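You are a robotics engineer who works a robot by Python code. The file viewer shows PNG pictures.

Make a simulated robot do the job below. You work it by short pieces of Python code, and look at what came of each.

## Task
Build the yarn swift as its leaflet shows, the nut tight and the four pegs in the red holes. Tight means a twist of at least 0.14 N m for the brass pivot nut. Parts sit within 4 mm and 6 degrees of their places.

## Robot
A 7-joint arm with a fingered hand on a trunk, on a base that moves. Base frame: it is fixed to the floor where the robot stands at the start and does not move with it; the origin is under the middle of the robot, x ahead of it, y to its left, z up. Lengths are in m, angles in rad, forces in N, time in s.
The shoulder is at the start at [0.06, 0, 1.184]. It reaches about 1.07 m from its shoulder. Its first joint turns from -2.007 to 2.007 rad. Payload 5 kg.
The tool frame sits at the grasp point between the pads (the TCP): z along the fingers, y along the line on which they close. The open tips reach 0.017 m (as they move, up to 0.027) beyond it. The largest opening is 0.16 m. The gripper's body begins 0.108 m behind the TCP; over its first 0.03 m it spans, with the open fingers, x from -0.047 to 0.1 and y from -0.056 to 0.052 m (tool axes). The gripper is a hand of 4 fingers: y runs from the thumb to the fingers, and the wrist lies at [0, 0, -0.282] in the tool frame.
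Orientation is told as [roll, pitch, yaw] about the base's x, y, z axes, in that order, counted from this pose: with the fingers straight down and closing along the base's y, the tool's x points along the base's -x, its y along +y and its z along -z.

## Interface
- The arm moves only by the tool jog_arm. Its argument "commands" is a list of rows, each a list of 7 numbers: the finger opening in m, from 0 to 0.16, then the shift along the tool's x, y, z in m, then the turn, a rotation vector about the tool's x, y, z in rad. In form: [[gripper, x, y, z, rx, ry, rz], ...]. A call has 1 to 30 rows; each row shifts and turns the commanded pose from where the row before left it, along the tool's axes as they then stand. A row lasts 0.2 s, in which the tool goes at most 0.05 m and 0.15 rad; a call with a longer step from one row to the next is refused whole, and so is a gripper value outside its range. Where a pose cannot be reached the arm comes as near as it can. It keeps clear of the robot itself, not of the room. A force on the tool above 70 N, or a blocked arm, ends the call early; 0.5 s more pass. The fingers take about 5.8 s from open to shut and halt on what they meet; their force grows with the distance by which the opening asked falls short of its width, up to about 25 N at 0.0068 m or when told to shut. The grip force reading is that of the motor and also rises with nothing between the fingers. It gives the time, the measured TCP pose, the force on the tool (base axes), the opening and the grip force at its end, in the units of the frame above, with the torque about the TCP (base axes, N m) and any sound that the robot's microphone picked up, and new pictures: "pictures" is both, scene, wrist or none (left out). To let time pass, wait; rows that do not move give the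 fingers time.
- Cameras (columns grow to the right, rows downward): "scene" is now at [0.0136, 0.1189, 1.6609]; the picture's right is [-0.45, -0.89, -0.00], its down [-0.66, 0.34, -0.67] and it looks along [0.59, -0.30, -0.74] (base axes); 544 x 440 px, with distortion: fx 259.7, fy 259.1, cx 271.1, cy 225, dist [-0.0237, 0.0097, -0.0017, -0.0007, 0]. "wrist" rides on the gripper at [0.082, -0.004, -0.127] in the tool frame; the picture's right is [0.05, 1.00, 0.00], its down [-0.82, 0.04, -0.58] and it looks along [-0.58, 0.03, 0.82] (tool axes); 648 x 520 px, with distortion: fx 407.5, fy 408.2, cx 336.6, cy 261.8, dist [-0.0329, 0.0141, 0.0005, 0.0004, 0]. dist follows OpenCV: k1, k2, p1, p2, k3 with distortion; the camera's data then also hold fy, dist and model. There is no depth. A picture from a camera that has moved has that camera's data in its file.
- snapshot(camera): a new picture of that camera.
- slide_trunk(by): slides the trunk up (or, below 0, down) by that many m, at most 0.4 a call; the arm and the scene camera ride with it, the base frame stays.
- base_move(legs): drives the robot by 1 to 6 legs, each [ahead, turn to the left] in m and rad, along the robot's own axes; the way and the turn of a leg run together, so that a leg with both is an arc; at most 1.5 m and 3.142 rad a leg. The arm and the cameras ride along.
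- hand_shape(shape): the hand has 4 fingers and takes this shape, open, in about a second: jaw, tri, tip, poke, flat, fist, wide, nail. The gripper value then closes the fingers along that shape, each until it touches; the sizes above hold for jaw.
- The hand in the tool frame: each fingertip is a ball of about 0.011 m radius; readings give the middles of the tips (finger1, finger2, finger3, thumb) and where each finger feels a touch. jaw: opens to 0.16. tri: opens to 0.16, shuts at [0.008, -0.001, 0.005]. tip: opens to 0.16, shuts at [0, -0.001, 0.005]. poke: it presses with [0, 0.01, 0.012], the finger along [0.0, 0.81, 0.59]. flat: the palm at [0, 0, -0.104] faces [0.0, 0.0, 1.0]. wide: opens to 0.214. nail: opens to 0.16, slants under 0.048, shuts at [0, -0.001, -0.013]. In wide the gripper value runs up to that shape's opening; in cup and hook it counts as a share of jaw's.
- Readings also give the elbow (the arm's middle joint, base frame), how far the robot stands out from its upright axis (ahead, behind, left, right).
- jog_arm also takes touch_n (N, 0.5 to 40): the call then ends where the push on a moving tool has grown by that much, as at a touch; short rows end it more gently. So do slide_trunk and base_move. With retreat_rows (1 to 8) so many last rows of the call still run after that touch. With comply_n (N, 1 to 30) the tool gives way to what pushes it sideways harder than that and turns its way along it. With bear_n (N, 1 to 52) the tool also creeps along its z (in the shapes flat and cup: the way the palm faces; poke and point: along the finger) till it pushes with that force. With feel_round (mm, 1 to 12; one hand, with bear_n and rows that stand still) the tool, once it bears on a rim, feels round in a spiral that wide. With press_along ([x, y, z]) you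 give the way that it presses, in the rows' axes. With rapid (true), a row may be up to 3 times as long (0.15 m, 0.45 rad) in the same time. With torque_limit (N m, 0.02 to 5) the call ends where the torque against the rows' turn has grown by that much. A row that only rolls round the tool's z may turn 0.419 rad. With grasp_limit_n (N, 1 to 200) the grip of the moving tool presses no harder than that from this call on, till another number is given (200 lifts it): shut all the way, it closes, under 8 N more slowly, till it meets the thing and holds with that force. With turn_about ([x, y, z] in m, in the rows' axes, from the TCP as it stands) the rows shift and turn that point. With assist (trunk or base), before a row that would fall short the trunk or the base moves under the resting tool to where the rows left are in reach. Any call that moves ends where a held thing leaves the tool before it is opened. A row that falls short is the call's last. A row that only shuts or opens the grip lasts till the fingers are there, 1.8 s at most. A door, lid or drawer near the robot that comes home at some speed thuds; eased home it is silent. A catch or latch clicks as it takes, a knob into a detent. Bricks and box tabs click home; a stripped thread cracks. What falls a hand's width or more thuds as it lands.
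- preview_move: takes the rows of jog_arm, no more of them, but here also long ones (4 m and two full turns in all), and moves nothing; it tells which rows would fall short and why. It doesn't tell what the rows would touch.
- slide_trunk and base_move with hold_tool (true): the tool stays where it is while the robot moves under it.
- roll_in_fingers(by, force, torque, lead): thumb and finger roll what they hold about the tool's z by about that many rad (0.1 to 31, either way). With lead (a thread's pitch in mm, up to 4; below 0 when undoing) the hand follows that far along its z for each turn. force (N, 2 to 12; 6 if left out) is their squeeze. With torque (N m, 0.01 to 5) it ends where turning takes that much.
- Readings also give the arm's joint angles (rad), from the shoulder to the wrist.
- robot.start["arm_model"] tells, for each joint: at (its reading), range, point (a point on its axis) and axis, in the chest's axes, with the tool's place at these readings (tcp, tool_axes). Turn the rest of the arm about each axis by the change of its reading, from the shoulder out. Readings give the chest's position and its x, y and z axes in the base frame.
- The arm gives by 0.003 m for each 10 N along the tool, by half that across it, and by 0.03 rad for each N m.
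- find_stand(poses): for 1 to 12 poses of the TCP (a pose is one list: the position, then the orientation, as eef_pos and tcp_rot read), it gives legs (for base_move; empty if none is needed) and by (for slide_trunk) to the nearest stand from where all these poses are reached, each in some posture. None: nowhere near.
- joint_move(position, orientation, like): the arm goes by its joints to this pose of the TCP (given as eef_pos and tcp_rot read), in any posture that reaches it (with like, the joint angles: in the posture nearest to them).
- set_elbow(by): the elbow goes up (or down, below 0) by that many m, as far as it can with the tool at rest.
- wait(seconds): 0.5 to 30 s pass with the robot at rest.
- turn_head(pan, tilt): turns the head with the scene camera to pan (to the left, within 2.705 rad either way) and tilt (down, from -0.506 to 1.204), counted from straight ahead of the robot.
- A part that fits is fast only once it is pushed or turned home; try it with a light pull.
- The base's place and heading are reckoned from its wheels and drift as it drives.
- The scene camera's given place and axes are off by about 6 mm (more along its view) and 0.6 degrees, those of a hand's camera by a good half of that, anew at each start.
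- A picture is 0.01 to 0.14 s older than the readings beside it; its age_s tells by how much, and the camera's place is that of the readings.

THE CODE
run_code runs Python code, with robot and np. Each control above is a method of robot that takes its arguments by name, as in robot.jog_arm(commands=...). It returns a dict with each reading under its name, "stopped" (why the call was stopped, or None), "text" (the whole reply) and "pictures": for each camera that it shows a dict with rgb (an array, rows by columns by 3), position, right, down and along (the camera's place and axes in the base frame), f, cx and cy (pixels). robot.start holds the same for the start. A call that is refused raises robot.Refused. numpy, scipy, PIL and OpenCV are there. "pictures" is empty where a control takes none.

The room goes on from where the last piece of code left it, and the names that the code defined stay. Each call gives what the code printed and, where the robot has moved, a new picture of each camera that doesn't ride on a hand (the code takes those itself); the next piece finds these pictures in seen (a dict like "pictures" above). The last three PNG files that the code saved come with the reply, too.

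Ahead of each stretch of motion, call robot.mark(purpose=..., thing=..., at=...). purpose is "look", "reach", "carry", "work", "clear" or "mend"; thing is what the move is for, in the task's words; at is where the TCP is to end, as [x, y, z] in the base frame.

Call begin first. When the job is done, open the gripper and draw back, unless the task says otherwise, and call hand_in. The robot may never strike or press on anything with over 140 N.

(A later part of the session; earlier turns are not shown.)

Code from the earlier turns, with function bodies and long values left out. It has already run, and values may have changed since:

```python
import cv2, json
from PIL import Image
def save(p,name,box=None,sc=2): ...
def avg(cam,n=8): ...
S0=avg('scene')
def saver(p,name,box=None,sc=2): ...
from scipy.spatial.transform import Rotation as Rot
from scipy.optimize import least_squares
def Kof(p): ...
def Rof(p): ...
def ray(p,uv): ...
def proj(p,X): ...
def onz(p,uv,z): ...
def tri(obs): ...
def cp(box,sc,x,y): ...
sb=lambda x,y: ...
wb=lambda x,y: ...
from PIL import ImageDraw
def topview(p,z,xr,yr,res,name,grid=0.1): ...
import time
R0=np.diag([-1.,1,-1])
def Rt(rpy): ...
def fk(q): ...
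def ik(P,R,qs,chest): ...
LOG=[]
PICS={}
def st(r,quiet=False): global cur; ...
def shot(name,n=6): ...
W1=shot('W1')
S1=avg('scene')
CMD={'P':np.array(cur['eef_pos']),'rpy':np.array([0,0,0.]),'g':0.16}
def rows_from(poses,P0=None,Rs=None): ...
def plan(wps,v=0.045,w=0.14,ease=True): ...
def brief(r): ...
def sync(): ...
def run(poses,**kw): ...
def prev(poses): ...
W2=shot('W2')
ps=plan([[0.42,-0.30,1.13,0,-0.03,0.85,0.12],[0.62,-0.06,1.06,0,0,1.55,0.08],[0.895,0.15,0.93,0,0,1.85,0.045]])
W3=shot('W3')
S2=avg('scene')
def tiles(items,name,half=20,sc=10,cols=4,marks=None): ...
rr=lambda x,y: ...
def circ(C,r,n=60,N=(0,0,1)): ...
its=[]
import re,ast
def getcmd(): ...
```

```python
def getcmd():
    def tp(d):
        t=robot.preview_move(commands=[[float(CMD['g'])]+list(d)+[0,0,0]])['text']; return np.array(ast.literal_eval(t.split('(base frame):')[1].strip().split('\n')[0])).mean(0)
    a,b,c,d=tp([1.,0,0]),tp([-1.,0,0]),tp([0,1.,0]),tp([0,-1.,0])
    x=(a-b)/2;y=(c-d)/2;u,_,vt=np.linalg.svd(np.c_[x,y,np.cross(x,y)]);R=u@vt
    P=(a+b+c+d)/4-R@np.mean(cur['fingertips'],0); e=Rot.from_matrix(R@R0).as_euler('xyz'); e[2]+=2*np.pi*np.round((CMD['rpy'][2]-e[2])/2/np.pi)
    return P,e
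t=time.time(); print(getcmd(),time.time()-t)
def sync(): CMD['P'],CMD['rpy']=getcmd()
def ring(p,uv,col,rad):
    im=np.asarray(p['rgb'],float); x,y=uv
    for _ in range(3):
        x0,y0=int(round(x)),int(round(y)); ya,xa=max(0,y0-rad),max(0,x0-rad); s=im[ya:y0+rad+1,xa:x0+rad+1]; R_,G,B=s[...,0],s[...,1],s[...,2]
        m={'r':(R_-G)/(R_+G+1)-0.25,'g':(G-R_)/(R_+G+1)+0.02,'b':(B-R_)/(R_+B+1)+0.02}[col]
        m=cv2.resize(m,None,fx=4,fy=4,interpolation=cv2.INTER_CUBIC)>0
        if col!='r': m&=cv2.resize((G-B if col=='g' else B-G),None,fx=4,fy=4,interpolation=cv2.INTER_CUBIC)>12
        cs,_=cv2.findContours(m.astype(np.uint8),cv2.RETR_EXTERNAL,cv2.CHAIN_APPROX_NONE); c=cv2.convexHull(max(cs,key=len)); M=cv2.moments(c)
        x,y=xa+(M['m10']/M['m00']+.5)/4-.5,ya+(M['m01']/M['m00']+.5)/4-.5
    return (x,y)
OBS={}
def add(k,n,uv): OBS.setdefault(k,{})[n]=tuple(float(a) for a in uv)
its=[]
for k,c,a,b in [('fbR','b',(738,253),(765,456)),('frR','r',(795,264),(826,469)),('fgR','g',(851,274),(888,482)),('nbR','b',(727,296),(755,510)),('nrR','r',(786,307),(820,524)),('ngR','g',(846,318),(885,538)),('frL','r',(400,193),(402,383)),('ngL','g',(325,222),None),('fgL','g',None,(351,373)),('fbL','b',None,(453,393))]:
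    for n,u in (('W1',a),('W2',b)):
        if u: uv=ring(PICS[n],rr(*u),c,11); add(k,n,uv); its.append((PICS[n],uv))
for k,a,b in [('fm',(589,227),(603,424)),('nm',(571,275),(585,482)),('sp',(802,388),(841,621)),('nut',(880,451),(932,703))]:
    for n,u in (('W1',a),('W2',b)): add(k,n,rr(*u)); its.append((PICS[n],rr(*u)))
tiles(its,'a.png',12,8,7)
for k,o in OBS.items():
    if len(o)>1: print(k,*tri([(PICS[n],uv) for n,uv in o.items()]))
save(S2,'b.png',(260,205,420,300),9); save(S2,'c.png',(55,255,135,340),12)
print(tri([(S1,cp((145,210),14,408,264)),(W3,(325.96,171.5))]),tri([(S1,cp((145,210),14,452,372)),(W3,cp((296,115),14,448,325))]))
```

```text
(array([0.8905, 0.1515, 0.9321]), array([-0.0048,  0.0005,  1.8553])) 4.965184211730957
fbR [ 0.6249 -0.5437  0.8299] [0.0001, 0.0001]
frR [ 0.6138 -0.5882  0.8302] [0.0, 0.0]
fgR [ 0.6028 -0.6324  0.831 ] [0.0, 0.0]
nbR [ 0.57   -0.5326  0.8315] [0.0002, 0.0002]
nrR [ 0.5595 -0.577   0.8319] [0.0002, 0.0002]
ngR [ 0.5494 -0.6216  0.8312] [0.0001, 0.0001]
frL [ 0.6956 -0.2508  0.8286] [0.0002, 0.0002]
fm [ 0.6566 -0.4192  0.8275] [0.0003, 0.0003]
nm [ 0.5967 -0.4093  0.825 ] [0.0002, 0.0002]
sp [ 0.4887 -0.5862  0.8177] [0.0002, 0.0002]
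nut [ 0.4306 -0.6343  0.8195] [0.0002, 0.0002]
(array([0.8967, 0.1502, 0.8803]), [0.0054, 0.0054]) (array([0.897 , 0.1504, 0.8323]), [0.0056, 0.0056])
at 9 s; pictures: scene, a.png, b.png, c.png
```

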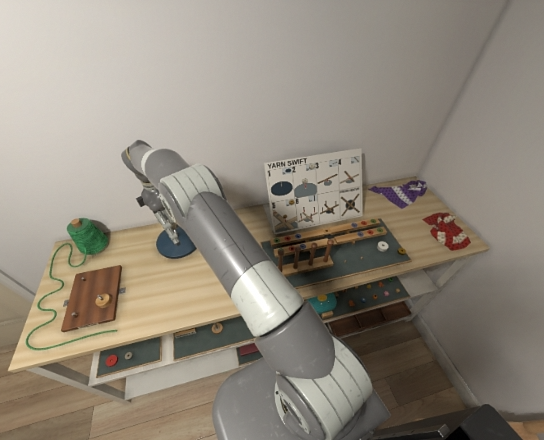

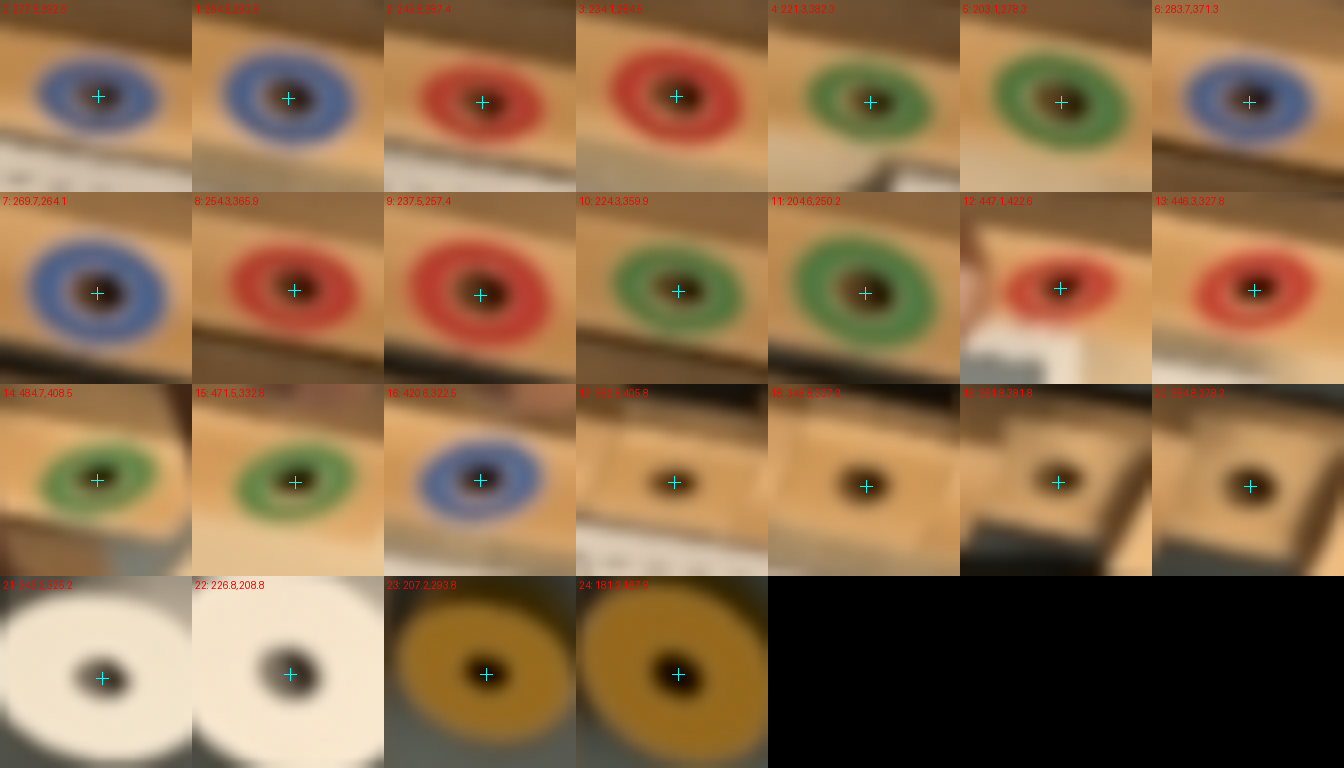

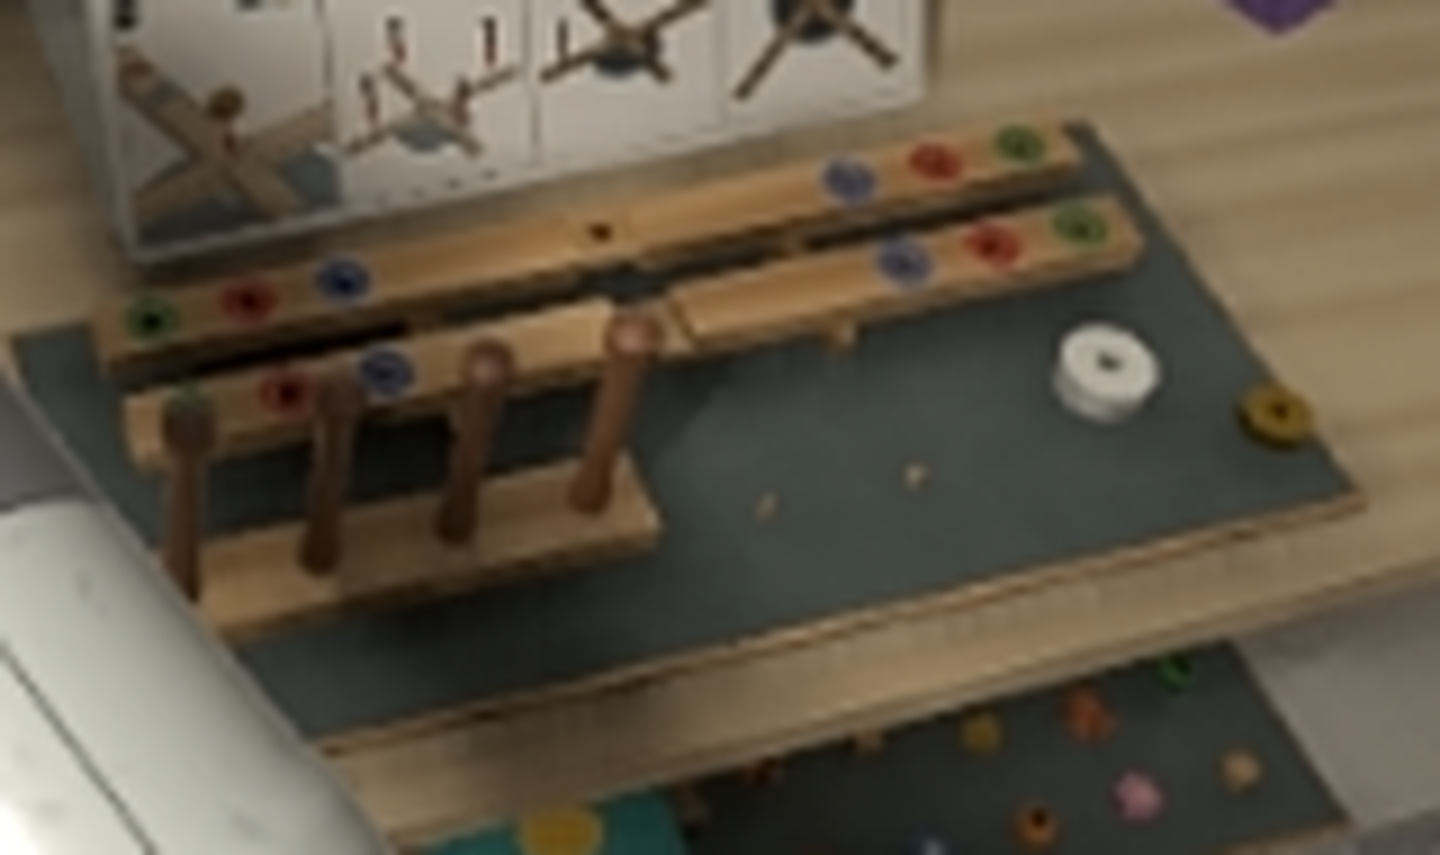

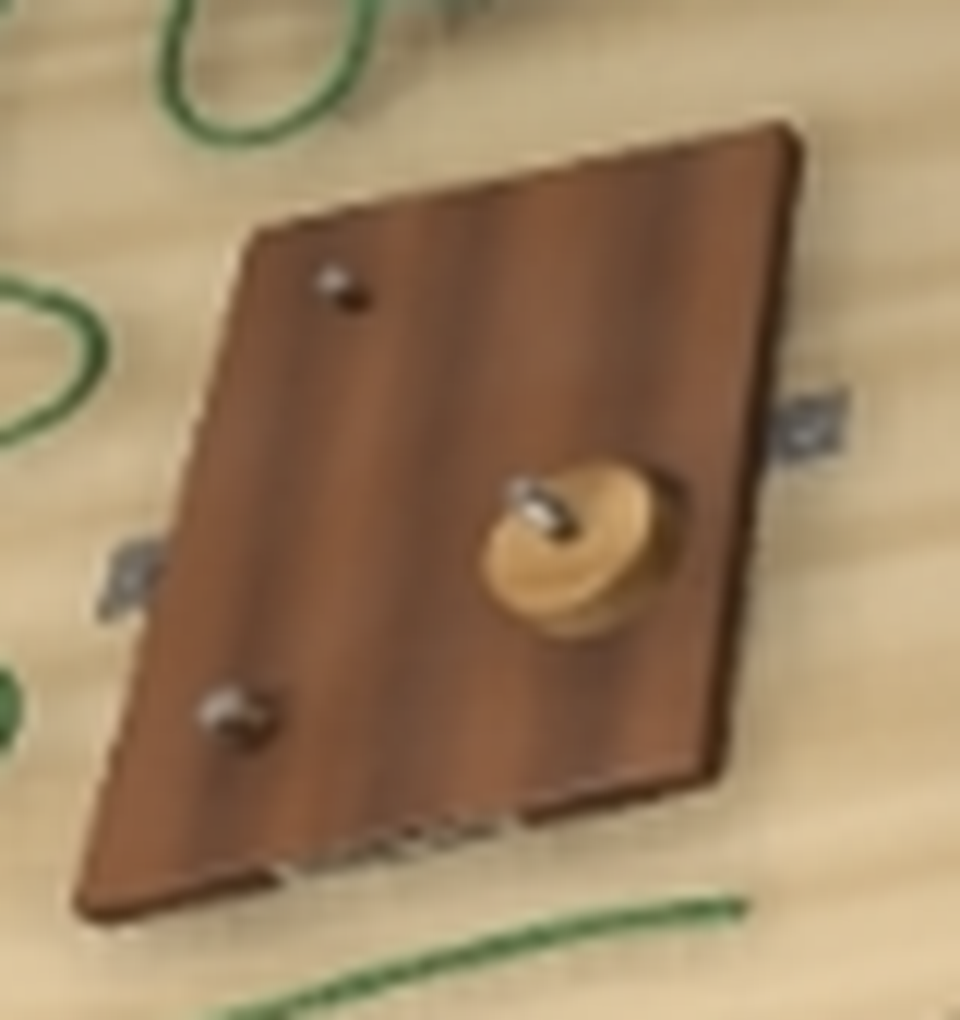

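```python
s2=lambda x,y:cp((260,205),9,x,y); s3=lambda x,y:cp((55,255),12,x,y)
for k,u in dict(fbR=(848,181),frR=(934,162),fgR=(1018,144),nbR=(903,262),nrR=(992,244),ngR=(1079,226),frL=(247,301),fgL=(152,320),fbL=(342,281),fm=(600,232),sp=(1108,361),nut=(1279,411)).items(): add(k,'S2',s2(*u))
for k,a,b in [('scr',(806,428),(537,242)),('bc1',(778,126),(747,287)),('bc2',(704,768),(388,151)),('bc3',(254,234),(869,131)),('bc4',(76,905),(552,33)),('bp1',(330,280),(783,112)),('bp2',(216,708),(565,39)),('bp3',(520,490),(516,65)),('yend',(742,907),(329,156)),('disc',(566,533),(521,118))]:
    add(k,'S2',s3(*a)); add(k,'W3',rr(*b))
add('top0','S1',cp((145,210),14,408,264));add('top0','W3',(325.96,171.5));add('bot0','S1',cp((145,210),14,452,372));add('bot0','W3',cp((296,115),14,448,325))
CAL={'w':np.zeros(6),'s':np.zeros(6)}
def corr(p,c=None,e=None):
    if c is None: c=CAL['w' if p['f']>300 else 's']
    R=Rof(p); q=dict(p); q['position']=p['position']+R@c[:3]; R=R@Rot.from_rotvec(c[3:6]).as_matrix()
    if e is not None: q['position']=q['position']+e[:3]; R=Rot.from_rotvec(e[3:]).as_matrix()@R
    q['right'],q['down'],q['along']=R.T; return q
PTS={}; PE={}
def BA(extra=None,verbose=True,sp=0.0004,sr=0.0008):
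    ks=[k for k in OBS if len(OBS[k])>1]; ns=sorted({n for k in ks for n in OBS[k]})
    x0=np.r_[CAL['w'],CAL['s'],np.zeros(6*len(ns)),np.concatenate([tri([(corr(PICS[n]),uv) for n,uv in OBS[k].items()])[0] for k in ks])]
    idx={n:[i for i,k in enumerate(ks) if n in OBS[k]] for n in ns}; uvs={n:np.array([OBS[ks[i]][n] for i in idx[n]]) for n in ns}
    def f(x,det=False):
        E=x[12:12+6*len(ns)].reshape(-1,6); X=x[12+6*len(ns):].reshape(-1,3); res=[];D={}
        for j,n in enumerate(ns):
            q=corr(PICS[n],x[:6] if PICS[n]['f']>300 else x[6:12],E[j]); d=proj(q,X[idx[n]])-uvs[n]; res.append(d.ravel()/0.4); D[n]=d
        if det: return D
        res+=[x[:3]/0.0025,x[3:6]/0.004,x[6:9]/0.005,x[9:12]/0.008,(E[:,:3]/sp).ravel(),(E[:,3:]/sr).ravel()]
        if extra: res.append(np.array(extra(dict(zip(ks,X)))))
        return np.concatenate(res)
    s=least_squares(f,x0,x_scale=0.001,loss='soft_l1',f_scale=2); x=s.x; sd=np.sqrt(np.diag(np.linalg.pinv(s.jac.T@s.jac)))
    CAL['w'],CAL['s']=x[:6].copy(),x[6:12].copy(); X=x[12+6*len(ns):].reshape(-1,3); PTS.update(zip(ks,X)); PE.update(zip(ns,x[12:12+6*len(ns)].reshape(-1,6)))
    print('w',x[:6],sd[:6]);print('s',x[6:12],sd[6:12]); print({n:round(float(np.sqrt((d**2).mean())),2) for n,d in f(x,True).items()})
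    if verbose:
        for k,a,b in zip(ks,X,sd[12+6*len(ns):].reshape(-1,3)):
            if verbose is True or k in verbose: print(k,a,b)
ARM=['fbR','frR','fgR','nbR','nrR','ngR','frL','fgL','fbL','fm']
def ex(X):
    z=np.array([X[k][2] for k in ARM]); zb=np.array([X[k][2] for k in ('bc1','bc2','bc3','bc4')])
    return np.r_[(z-z.mean())/0.0003,(zb-zb.mean())/0.001,(X['top0']-X['bot0'])[:2]/0.0004]
BA(ex)
```

```text
w [-0.0017 -0.0013 -0.0029  0.0031  0.0014 -0.0028] [0.0023 0.0023 0.0027 0.0033 0.003  0.0027]
s [ 0.0005 -0.0018  0.0103  0.0012  0.0072  0.0012] [0.0043 0.004  0.0036 0.004  0.0036 0.0028]
{'S1': 0.07, 'S2': 0.15, 'W1': 0.08, 'W2': 0.07, 'W3': 0.07}
fbR [ 0.6168 -0.5435  0.8337] [0.0039 0.0031 0.0045]
frR [ 0.6065 -0.5879  0.8337] [0.0039 0.0033 0.0045]
fgR [ 0.5967 -0.6321  0.8337] [0.0039 0.0035 0.0045]
nbR [ 0.5643 -0.5331  0.8337] [0.0036 0.0029 0.0045]
nrR [ 0.5543 -0.5774  0.8337] [0.0036 0.0031 0.0045]
ngR [ 0.5438 -0.6216  0.8337] [0.0036 0.0034 0.0045]
frL [ 0.6839 -0.2538  0.8336] [0.0039 0.0021 0.0045]
fgL [ 0.694  -0.2097  0.8337] [0.004  0.0021 0.0045]
fbL [ 0.6737 -0.2979  0.8336] [0.0039 0.0022 0.0045]
fm [ 0.6448 -0.4203  0.8336] [0.0039 0.0026 0.0045]
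nm [ 0.5891 -0.4104  0.8282] [0.0053 0.0025 0.0059]
sp [ 0.4822 -0.5863  0.8217] [0.0036 0.0031 0.0047]
nut [ 0.4256 -0.6347  0.8225] [0.0034 0.0033 0.0047]
scr [0.764  0.3841 0.8039] [0.0023 0.0028 0.0041]
bc1 [0.8736 0.3754 0.8126] [0.0024 0.003  0.0042]
bc2 [0.6619 0.42   0.8125] [0.0024 0.0028 0.004 ]
bc3 [0.906  0.5274 0.813 ] [0.0027 0.004  0.0042]
bc4 [0.6963 0.5732 0.8133] [0.0025 0.0037 0.0042]
bp1 [0.8605 0.4979 0.8306] [0.0025 0.0038 0.0041]
bp2 [0.7242 0.528  0.8337] [0.0024 0.0035 0.004 ]
bp3 [0.7353 0.4382 0.8619] [0.0023 0.003  0.0037]
yend [0.6225 0.4188 0.8024] [0.0025 0.0027 0.004 ]
disc [0.7353 0.4381 0.8351] [0.0024 0.003  0.0039]
top0 [0.8979 0.1422 0.8817] [0.0023 0.002  0.0044]
bot0 [0.8982 0.1423 0.8329] [0.0023 0.002  0.0052]
at 9 s; pictures: none, as the robot has not moved
```

```python
print(W3['R'].T@(W3['position']-W3['P'])); print(W3['R'].T@Rof(W3)); print(onz(W3,(325.96,171.5),0.88))
CT=np.array([0.0819,-0.0043,-0.1272]); u,_,vt=np.linalg.svd(sum(p['R'].T@Rof(p) for p in (W1,W2,W3))); CR=u@vt
def shot(name,n=5):
    p=avg('wrist',n); p['Pm']=np.array(cur['eef_pos']); p['Rm']=Rt(cur['tcp_rot']); p['R']=Rof(p)@CR.T; p['P']=p['position']-p['R']@CT
    p['tips']=np.array(cur['fingertips']); PICS[name]=p; p['cmd']=np.r_[CMD['P'],CMD['rpy']]
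    print(name,'TCP by camera',p['P'],'minus cmd',p['P']-CMD['P'],Rot.from_matrix(p['R']@Rt(CMD['rpy']).T).as_rotvec()); return p
CMD['P'],CMD['rpy']=np.array([0.8905,0.1515,0.9321]),np.array([-0.0048,0.0005,1.8553])
shot('W3b')
robot.mark(purpose='reach',thing='base of the yarn swift',at=[0.899,0.143,0.861])
ps=plan([[0.8995,0.1435,0.895,0,0,1.85,0.034],[0.8995,0.1435,0.861,0,0,1.85,0.026]],v=0.025)
run(ps); W4=shot('W4'); saver(W4,'a.png',None,2); save(W4,'b.png',(280,170,380,320),8)
```

```text
[ 0.0833 -0.0043 -0.1271]
[[ 0.0511 -0.8161 -0.5756]
 [ 0.9987  0.0415  0.0298]
 [-0.0004 -0.5764  0.8172]]
[0.8953 0.1448 0.88  ]
W3b TCP by camera [0.8882 0.1499 0.9319] minus cmd [-0.0023 -0.0016 -0.0002] [-0.002   0.0001 -0.0053]
t 10.8 stop: None P [0.8987, 0.1425, 0.861] rot [-0.001, 0.003, 1.849] F [-0.3, 0.2, 0.0] M [0.0, -0.01, -0.01] open 0.025 gf 0.0 q [-0.182, 1.234, 0.033, 0.778, -0.41, 1.333, 2.693]
   fingertips: [[0.0299, 0.1218, -0.0115], [-0.0001, 0.0183, 0.0039], [-0.03, 0.1227, -0.0127], [0.0003, -0.0234, 0.0031]]
   joints allow a turn about the tool's z of: [0.349, -5.934]
   chest position: [0.1018, 0.0011, 1.1842]
   err [-0.0008 -0.001   0.    ] [-0.0026 -0.0018 -0.001 ]
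W4 TCP by camera [0.8981 0.1425 0.8605] minus cmd [-0.0014 -0.001  -0.0005] [-0.0021  0.0002 -0.0005]
at 11 s; pictures: scene, a.png, b.png
```

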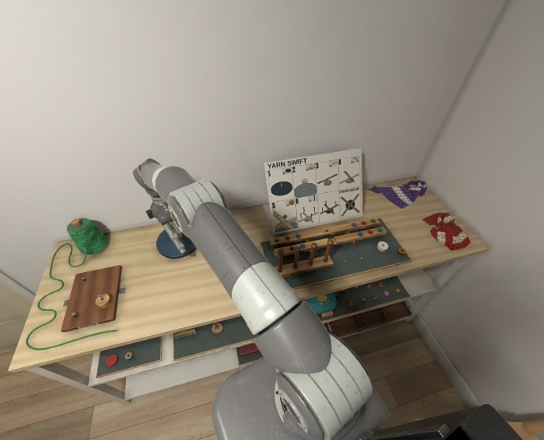

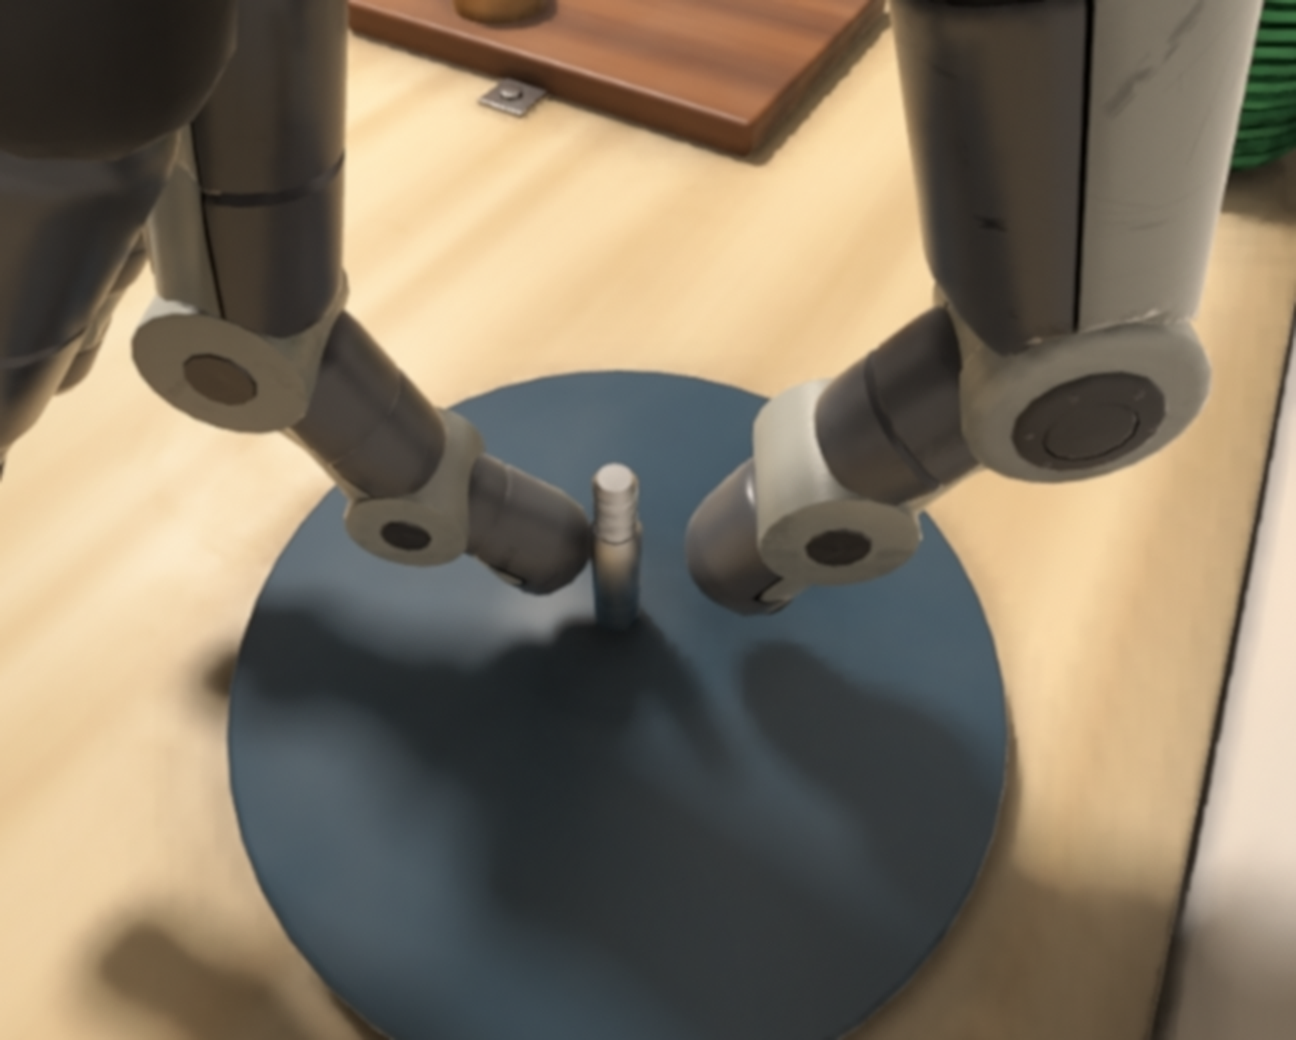

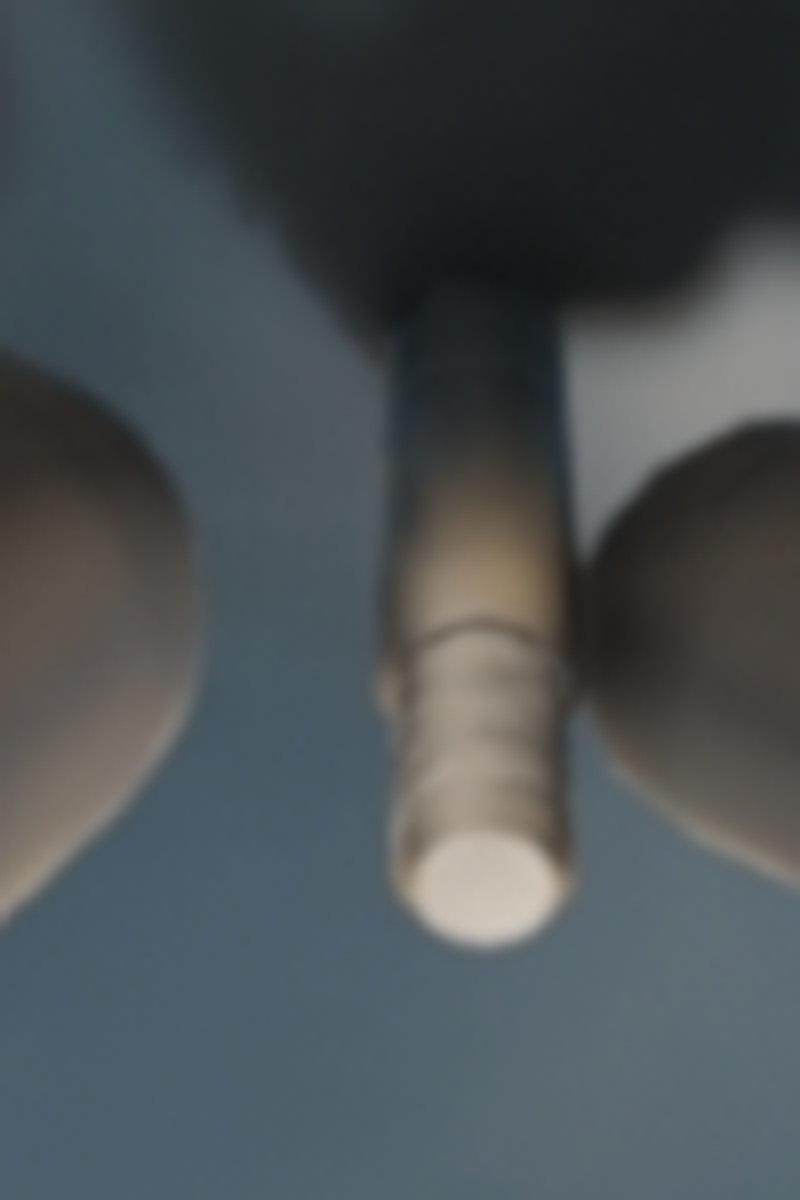

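```python
t4=cp((280,170),8,486,888)
X,e=tri([(W3,(325.96,171.5)),(W4,t4)]); print(X,e,W4['R'].T@(X-W4['P']))
add('top0','W4',t4); add('scr','W4',rr(511,93)); add('bc1','W4',rr(753,129))
print(tri([(W3,rr(537,242)),(W4,rr(511,93))]))
def edgepts(p,pts3,nrm3,rng=6,w=(1,1,1),sign=0):
    """sub-pixel edge search along projected normals"""
    im=np.asarray(p['rgb'],np.float32); a=proj(p,pts3); b=proj(p,pts3+0.0005*nrm3); out=[]
    for u,v in zip(a,b):
        d=(v-u)/np.linalg.norm(v-u); t=np.arange(-rng,rng+.01,.25); q=(u+np.outer(t,d)).astype(np.float32)
        if q.min()<2 or q[:,0].max()>im.shape[1]-3 or q[:,1].max()>im.shape[0]-3: continue
        s=cv2.remap(im,q[None,:,0],q[None,:,1],cv2.INTER_CUBIC)[0]@np.array(w,float); g=np.gradient(np.convolve(np.pad(s,3,'edge'),np.ones(7)/7,'valid'))
        g=np.abs(g) if sign==0 else sign*g; i=g.argmax()
        if 3<i<len(t)-4:
            lo,hi=max(0,i-6),i+7; ww=np.clip(g[lo:hi]-0.5*g[i],0,None); out.append(np.r_[u+d*(t[lo:hi]@ww)/ww.sum(),g[i]])
    return np.array(out)
def rays(p,uv):
    x=cv2.undistortPoints(np.array(uv,float)[:,None,:2].copy(),Kof(p),np.array(p['dist'],float))[:,0]; d=np.c_[x,np.ones(len(x))]@Rof(p).T; return d/np.linalg.norm(d,axis=1)[:,None]
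def onzs(p,uv,z):
    d=rays(p,uv); return p['position']+d*((z-p['position'][2])/d[:,2])[:,None]
def fitcirc(ps,C,r,rng=6,sign=0,w=(1,1,1),fixz=False,fixr=False,arc=None,it=3):
    x=np.r_[C,r]
    for k in range(it):
        E=[]
        for p in ps:
            P=circ(x[:3],x[3],90); N=(P-x[:3])/x[3]
            if arc is not None:
                v=x[:3]-p['position'];v[2]=0;v/=np.linalg.norm(v);m=N@v>arc;P,N=P[m],N[m]
            E.append(edgepts(p,P,N,rng if k==0 else max(3,rng/2**k),w,sign))
        def f(x): return np.r_[np.concatenate([np.linalg.norm(onzs(p,e,x[2])-x[:3],axis=1)-x[3] for p,e in zip(ps,E)]),(x[2]-C[2])*1e3*fixz,(x[3]-r)*1e3*fixr]
        s=least_squares(f,x,loss='cauchy',f_scale=0.0003,x_scale=0.001); x=s.x
    return x,float(np.median(np.abs(s.fun))),E
x,e,E=fitcirc([W3,W4],[X[0],X[1],0.81],0.09,rng=15,sign=1); print(x,e)
tiles([(W4,(335,240),np.r_[proj(W4,circ(X,0.003,20)),proj(W4,circ(X-[0,0,0.018],0.0044,20)),proj(W4,circ(X-[0,0,0.05],0.0044,20))])],'a.png',60,8)
```

```text
[0.8951 0.1465 0.8761] [0.0002, 0.0002] [-0.0047  0.0018 -0.0155]
(array([0.7612, 0.3896, 0.8015]), [0.0002, 0.0002])
[0.8954 0.1465 0.8129 0.0897] 0.00014120498380387758
at 11 s; pictures: a.png
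```

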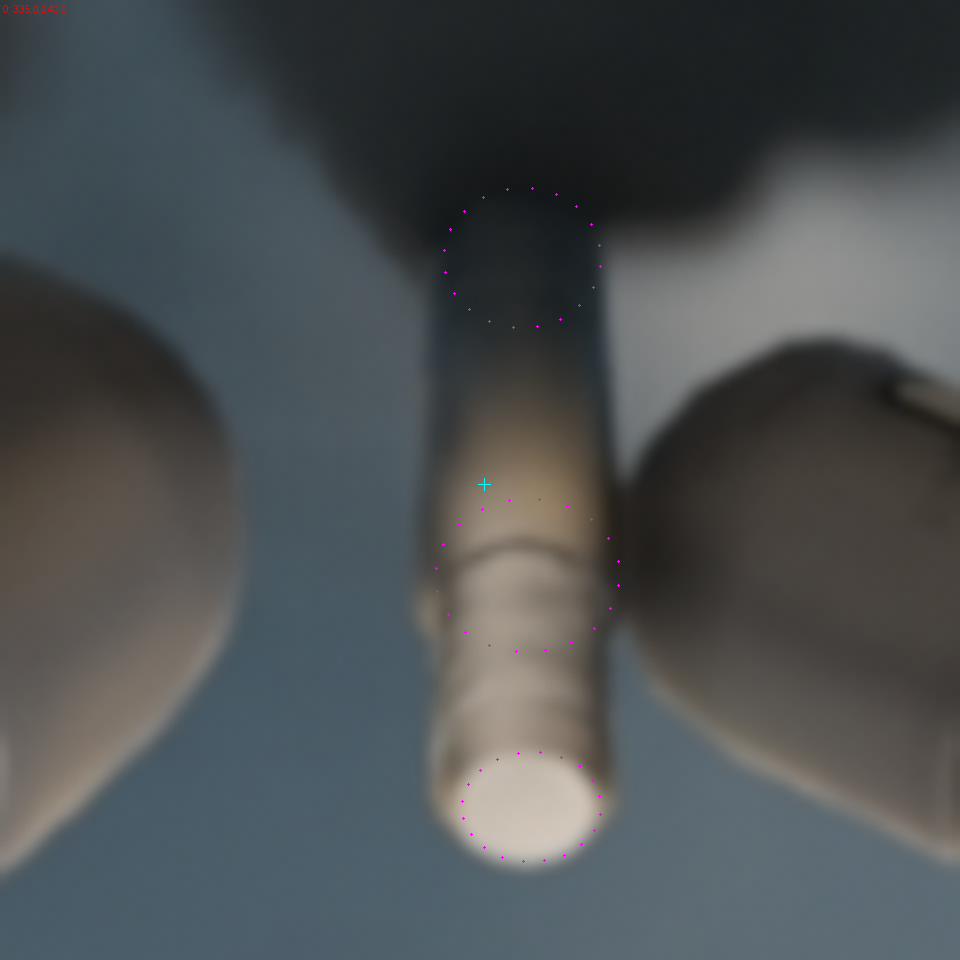

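```python
robot.mark(purpose='reach',thing='base of the yarn swift',at=[0.8945,0.1465,0.854])
ps=[[0.8965,0.1455,0.857,0,0,1.85,0.026],[0.8945,0.1468,0.854,0,0,1.85,0.026],[0.8945,0.1468,0.854,0,0,1.85,0.0]]
run(ps); W5=shot('W5'); saver(W5,'a.png',None,2)
print(W5['R'].T@(X-W5['P']))
nn=np.array([0.975,-0.222,0]);uu=np.array([0.222,0.975,0])
for a in ((1213,445),(1066,1030)): P=onz(W3,rr(*a),0.799); print(P,P@nn)
```

```text
t 13.6 stop: None P [0.8931, 0.1472, 0.8529] rot [-0.001, 0.003, 1.849] F [1.1, 1.6, 0.3] M [0.03, 0.02, 0.02] open 0.0036 gf 10.8 q [-0.187, 1.229, 0.035, 0.81, -0.401, 1.302, 2.712]
   fingertips: [[0.0303, 0.1103, -0.0027], [0.0009, 0.0081, 0.0062], [-0.0307, 0.1093, -0.0022], [-0.0006, -0.0153, 0.0043]]
   touch: [-, [0.0043, 0.0036, 0.0067], -, [0.0038, -0.0062, 0.0044]]
   joints allow a turn about the tool's z of: [0.349, -5.934]
   chest position: [0.1026, -0.0005, 1.1836]
   err [-0.0014  0.0004 -0.0011] [-0.0026 -0.0018 -0.001 ]
W5 TCP by camera [0.8939 0.1472 0.8529] minus cmd [-0.0006  0.0004 -0.0011] [-0.0007  0.0011  0.0009]
[ 0.001  -0.001  -0.0232]
[1.0806 0.3616 0.799 ] 0.9732601644453623
[1.027  0.1226 0.799 ] 0.9741391342522479
at 14 s; pictures: scene, a.png
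```

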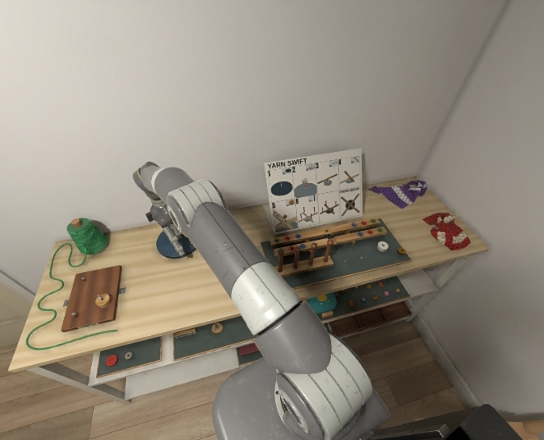

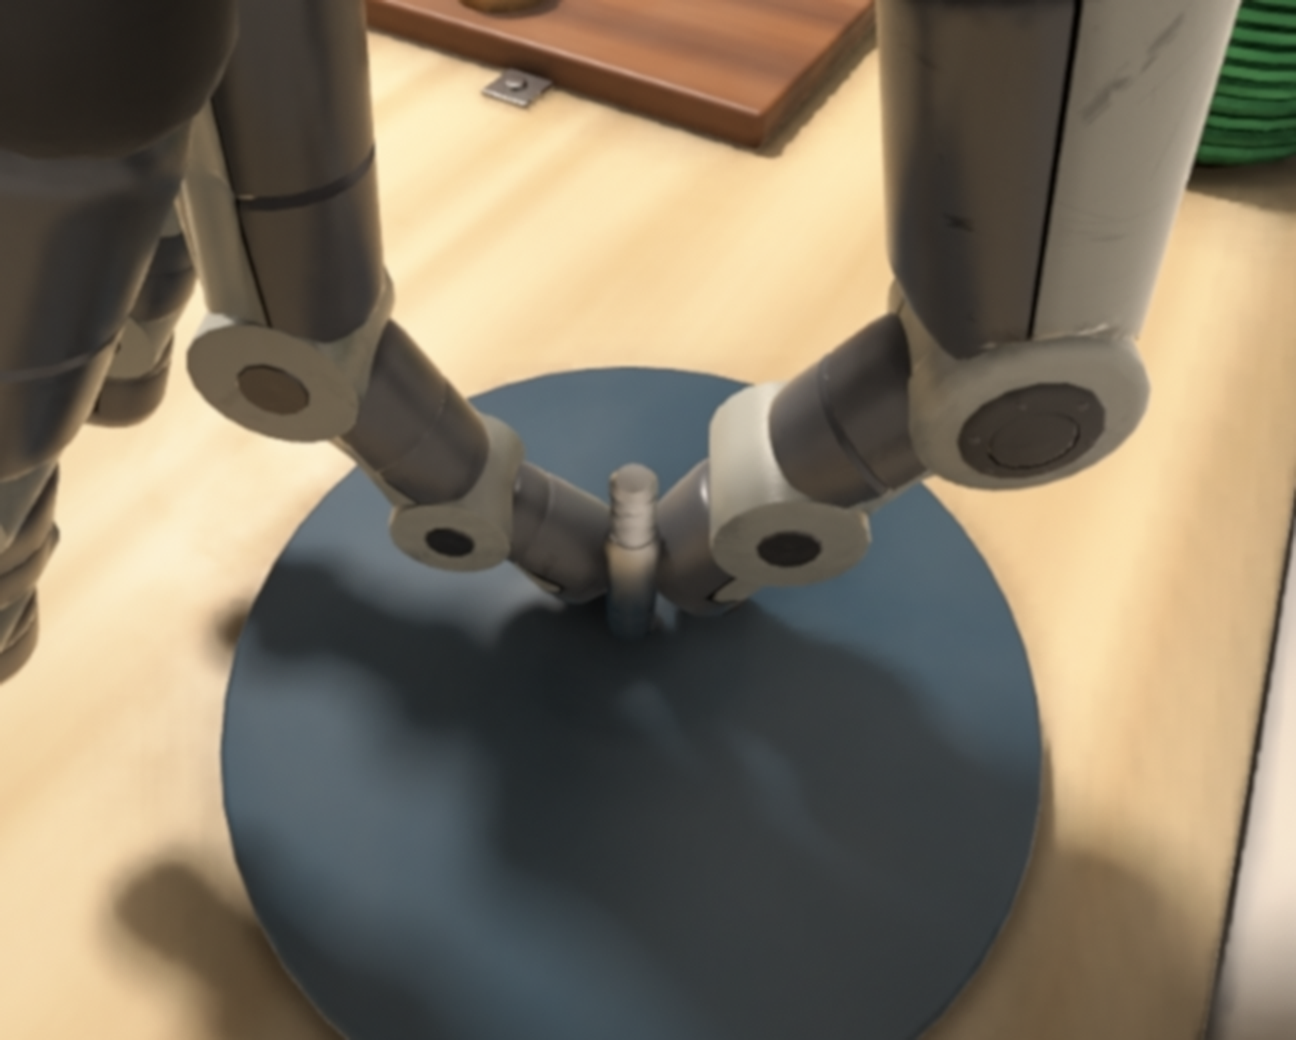

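```python
for p in (W3,W4,W5):
    x,e,E=fitcirc([p],[0.8954,0.1465,0.8129],0.09,rng=15,sign=1,fixr=True); print(x,e,p['R'].T@(x[:3]-p['P']))
save(W5,'b.png',(270,190,390,310),8)
its=[]
for p in (W4,W5):
    its.append((p,(332,245),np.r_[tuple(proj(p,circ(p['P']+p['R']@p['tips'][i],0.011,60,p['P']+p['R']@p['tips'][i]-p['position'])) for i in (1,3))+(proj(p,circ(X,0.003,20)),)]))
tiles(its,'a.png',85,4)
for l in LOG: print(l['chest position'],l['chest axes'],l['robot x, y, heading'])
```

```text
[0.8954 0.1465 0.8123 0.09  ] 6.840339430665837e-05 [ 0.0065 -0.0055  0.1197]
[0.8954 0.1468 0.8123 0.09  ] 0.00011530110710017416 [-0.005   0.0014  0.0482]
[0.8959 0.1473 0.8119 0.09  ] 9.486610911486892e-05 [ 0.0005 -0.002   0.041 ]
[0.1014, 0.0009, 1.1844] [[1.0, -0.0007, 0.0005], [0.0007, 1.0, 0.0001], [-0.0005, -0.0001, 1.0]] [0.1023, -0.0011, -0.001]
[0.1018, 0.0009, 1.1844] [[1.0, -0.0007, 0.0], [0.0007, 1.0, 0.0001], [0.0, -0.0001, 1.0]] [0.1022, -0.0011, -0.001]
[0.1018, 0.0009, 1.1844] [[1.0, -0.0007, 0.0001], [0.0007, 1.0, 0.0001], [-0.0001, -0.0001, 1.0]] [0.1022, -0.0011, -0.001]
[0.1017, 0.001, 1.1842] [[1.0, -0.0007, 0.0001], [0.0007, 1.0, 0.0], [-0.0001, 0.0, 1.0]] [0.1022, -0.0011, -0.001]
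[0.1018, 0.0011, 1.1842] [[1.0, -0.0007, 0.0], [0.0007, 1.0, -0.0001], [0.0, 0.0001, 1.0]] [0.1022, -0.0011, -0.001]
[0.1026, -0.0005, 1.1836] [[1.0, -0.0006, -0.0003], [0.0006, 1.0, -0.0002], [0.0003, 0.0002, 1.0]] [0.1022, -0.0011, -0.001]
at 14 s; pictures: b.png, a.png
```

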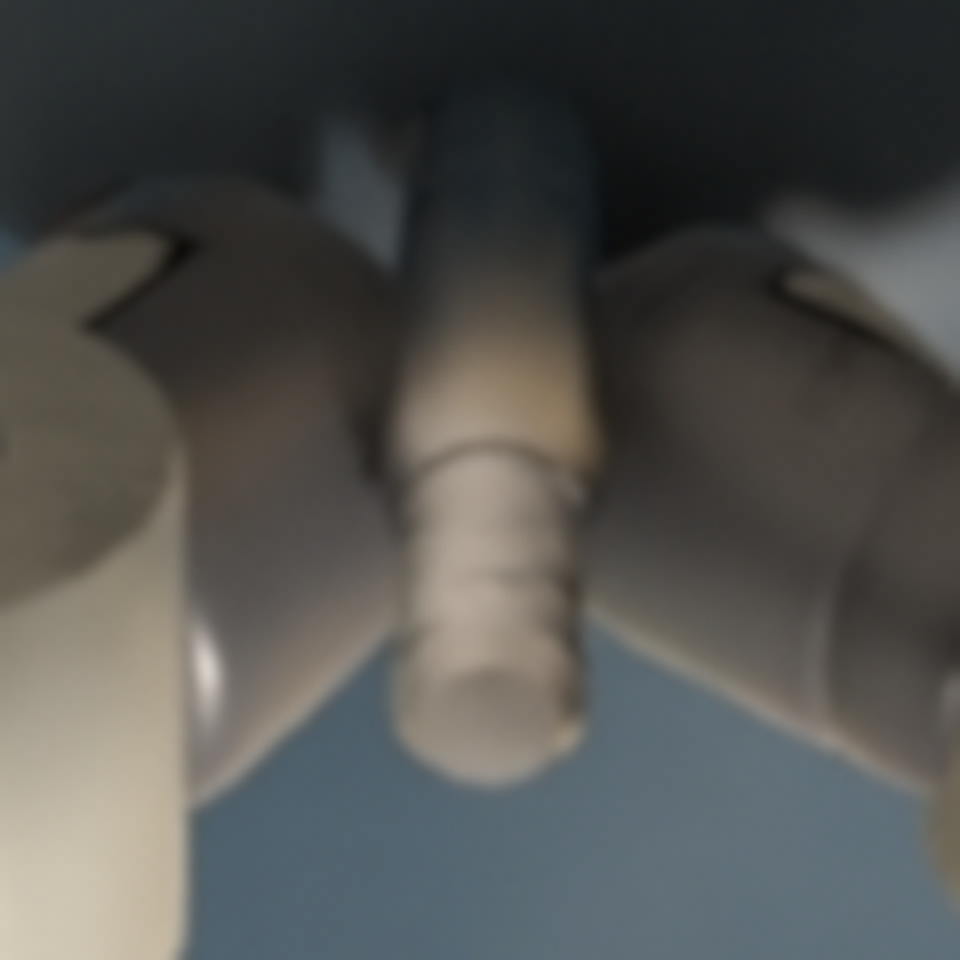

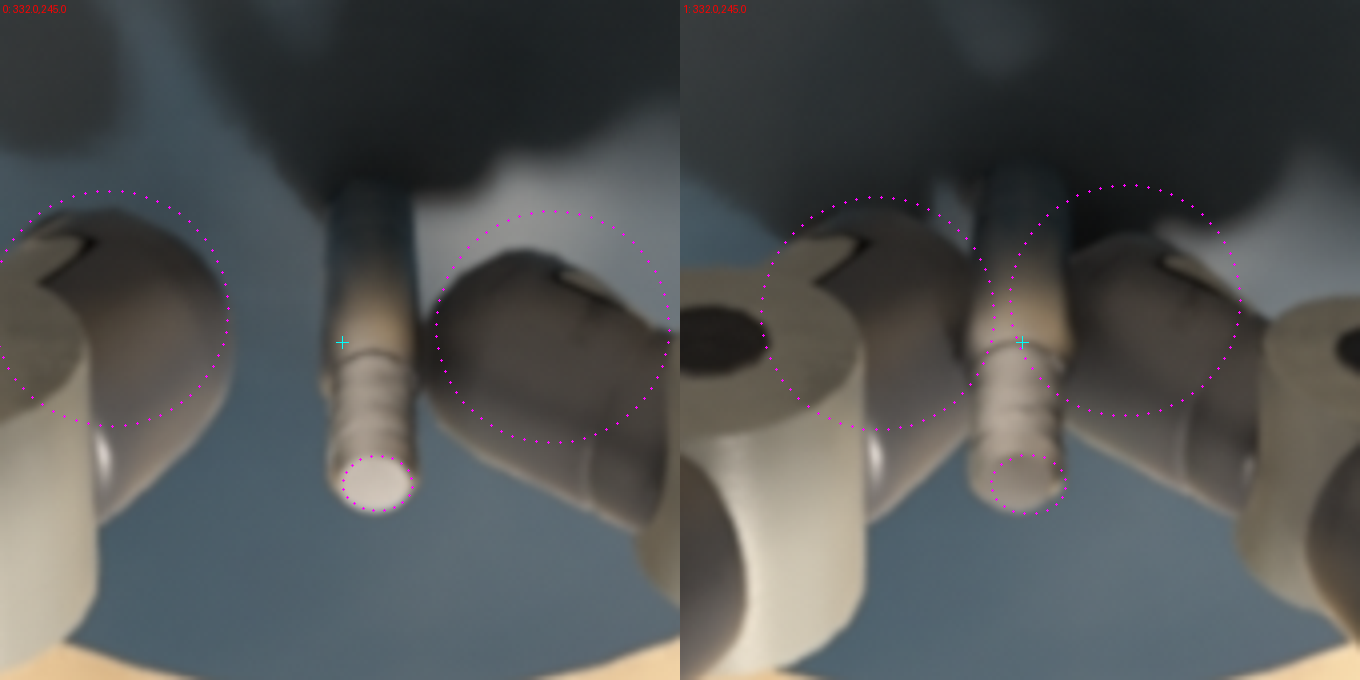

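```python
tx=Rt([0,0,1.85])[:,0]; P=np.array([0.8955,0.147,0.854])+0.005*tx
robot.mark(purpose='mend',thing='base of the yarn swift',at=[float(a) for a in P])
run([np.r_[CMD['P'],0,0,1.85,0.016],np.r_[P,0,0,1.85,0.016],np.r_[P,0,0,1.85,0.0]]); W6=shot('W6'); save(W6,'b.png',(270,190,390,310),8)
x,e,E=fitcirc([W6],[0.8954,0.1465,0.8129],0.09,rng=15,sign=1,fixr=True); print(x,e,W6['R'].T@(x[:3]-W6['P']))
```

```text
t 16.8 stop: None P [0.8965, 0.142, 0.8524] rot [0.001, 0.003, 1.849] F [1.4, 1.2, -0.7] M [-0.03, 0.03, 0.02] open 0.0069 gf 25.2 q [-0.18, 1.236, 0.031, 0.794, -0.403, 1.312, 2.702]
   fingertips: [[0.0299, 0.0984, 0.0026], [-0.0003, 0.0102, 0.0048], [-0.0308, 0.0976, 0.0042], [-0.0001, -0.0149, 0.0035]]
   touch: [-, [0.0008, 0.0041, 0.0054], -, [0.0003, -0.0063, 0.0033]]
   joints allow a turn about the tool's z of: [0.349, -5.934]
   chest position: [0.1027, -0.0007, 1.1836]
   err [-0.0004 -0.0002 -0.0016] [-0.0032  0.0001 -0.001 ]
W6 TCP by camera [0.8966 0.1419 0.8519] minus cmd [-0.0003 -0.0003 -0.0021] [-0.0012  0.0004 -0.0009]
[0.8962 0.1472 0.8112 0.09  ] 8.388959576053484e-05 [-0.0053 -0.0011  0.0407]
at 17 s; pictures: scene, b.png
```

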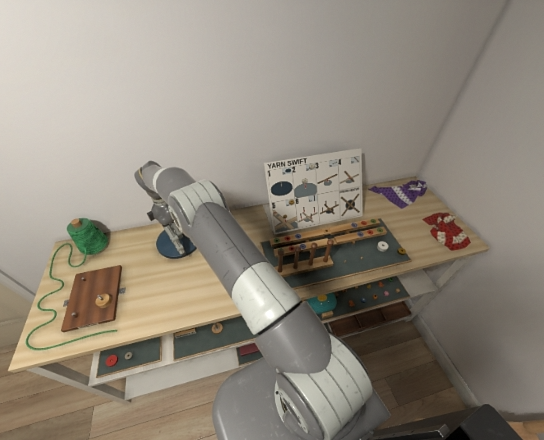

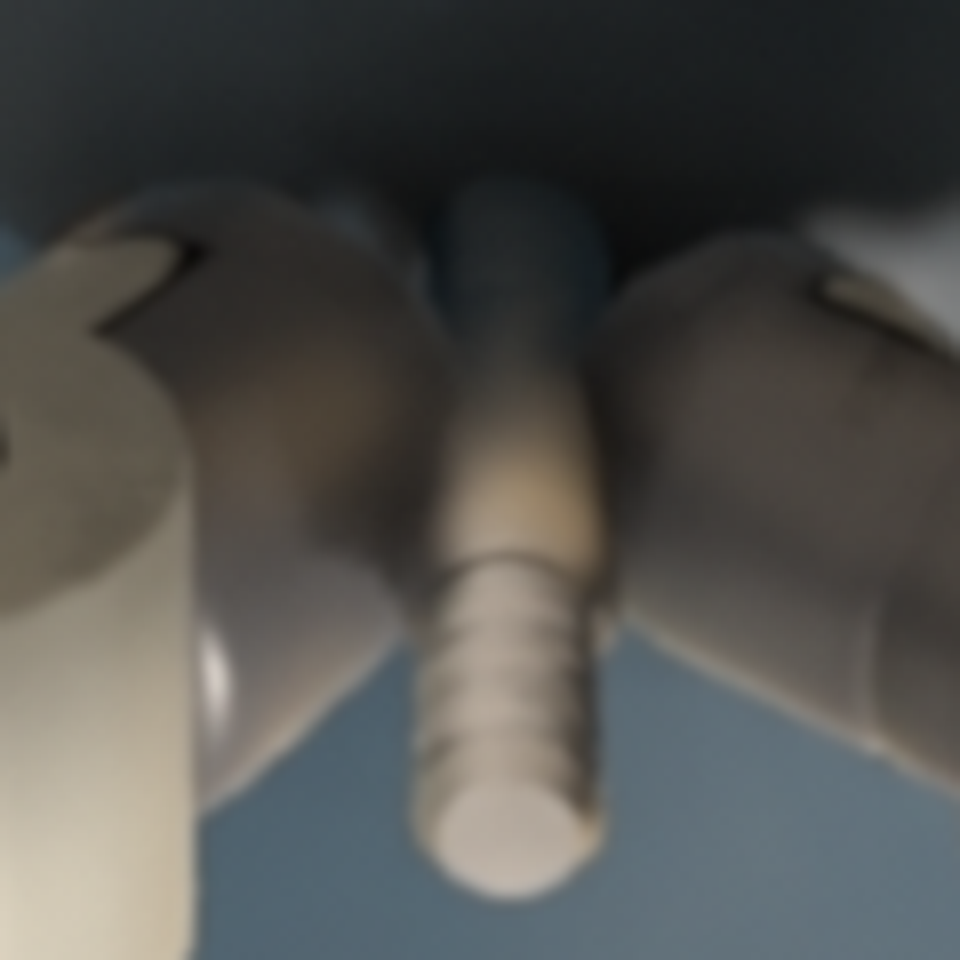

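```python
robot.mark(purpose='carry',thing='base of the yarn swift',at=[0.737,0.13,0.854])
P=CMD['P'].copy()
run([np.r_[P+[0,0,0.002],0,0,1.85,0],np.r_[P+[0,0,0.006],0,0,1.85,0],np.r_[P+[-0.002,0,0.011],0,0,1.85,0],np.r_[P+[-0.006,0,0.016],0,0,1.85,0]])
W7=shot('W7'); save(W7,'b.png',(270,190,390,310),8)
x,e,E=fitcirc([W7],W7['P']+W7['R']@[-0.0053,-0.0011,0.0407],0.09,rng=25,sign=1,fixr=True); print(x,e,W7['R'].T@(x[:3]-W7['P']))
```

```text
t 18.1 stop: None P [0.891, 0.1424, 0.8618] rot [0.004, 0.001, 1.851] F [7.5, 3.0, -15.4] M [0.06, 0.02, 0.08] open 0.0037 gf 24.9 q [-0.182, 1.197, 0.031, 0.843, -0.396, 1.302, 2.704]
   fingertips: [[0.0292, 0.095, 0.0049], [0.0004, 0.0081, 0.0053], [-0.0304, 0.094, 0.0044], [0.0005, -0.0179, 0.0048]]
   touch: [-, [0.0008, 0.0005, 0.005], -, [0.0013, -0.0091, 0.0049]]
   joints allow a turn about the tool's z of: [0.698, -5.934]
   chest position: [0.1045, 0.001, 1.1836]
   err [ 0.0001  0.0002 -0.0082] [-0.0021  0.0036  0.001 ]
W7 TCP by camera [0.89   0.1432 0.8618] minus cmd [-0.0009  0.001  -0.0082] [-0.0011  0.0039  0.0016]
[0.8934 0.1474 0.8118 0.09  ] 0.00012369454191840656 [-0.0031 -0.0047  0.05  ]
at 18 s; pictures: scene, b.png
```

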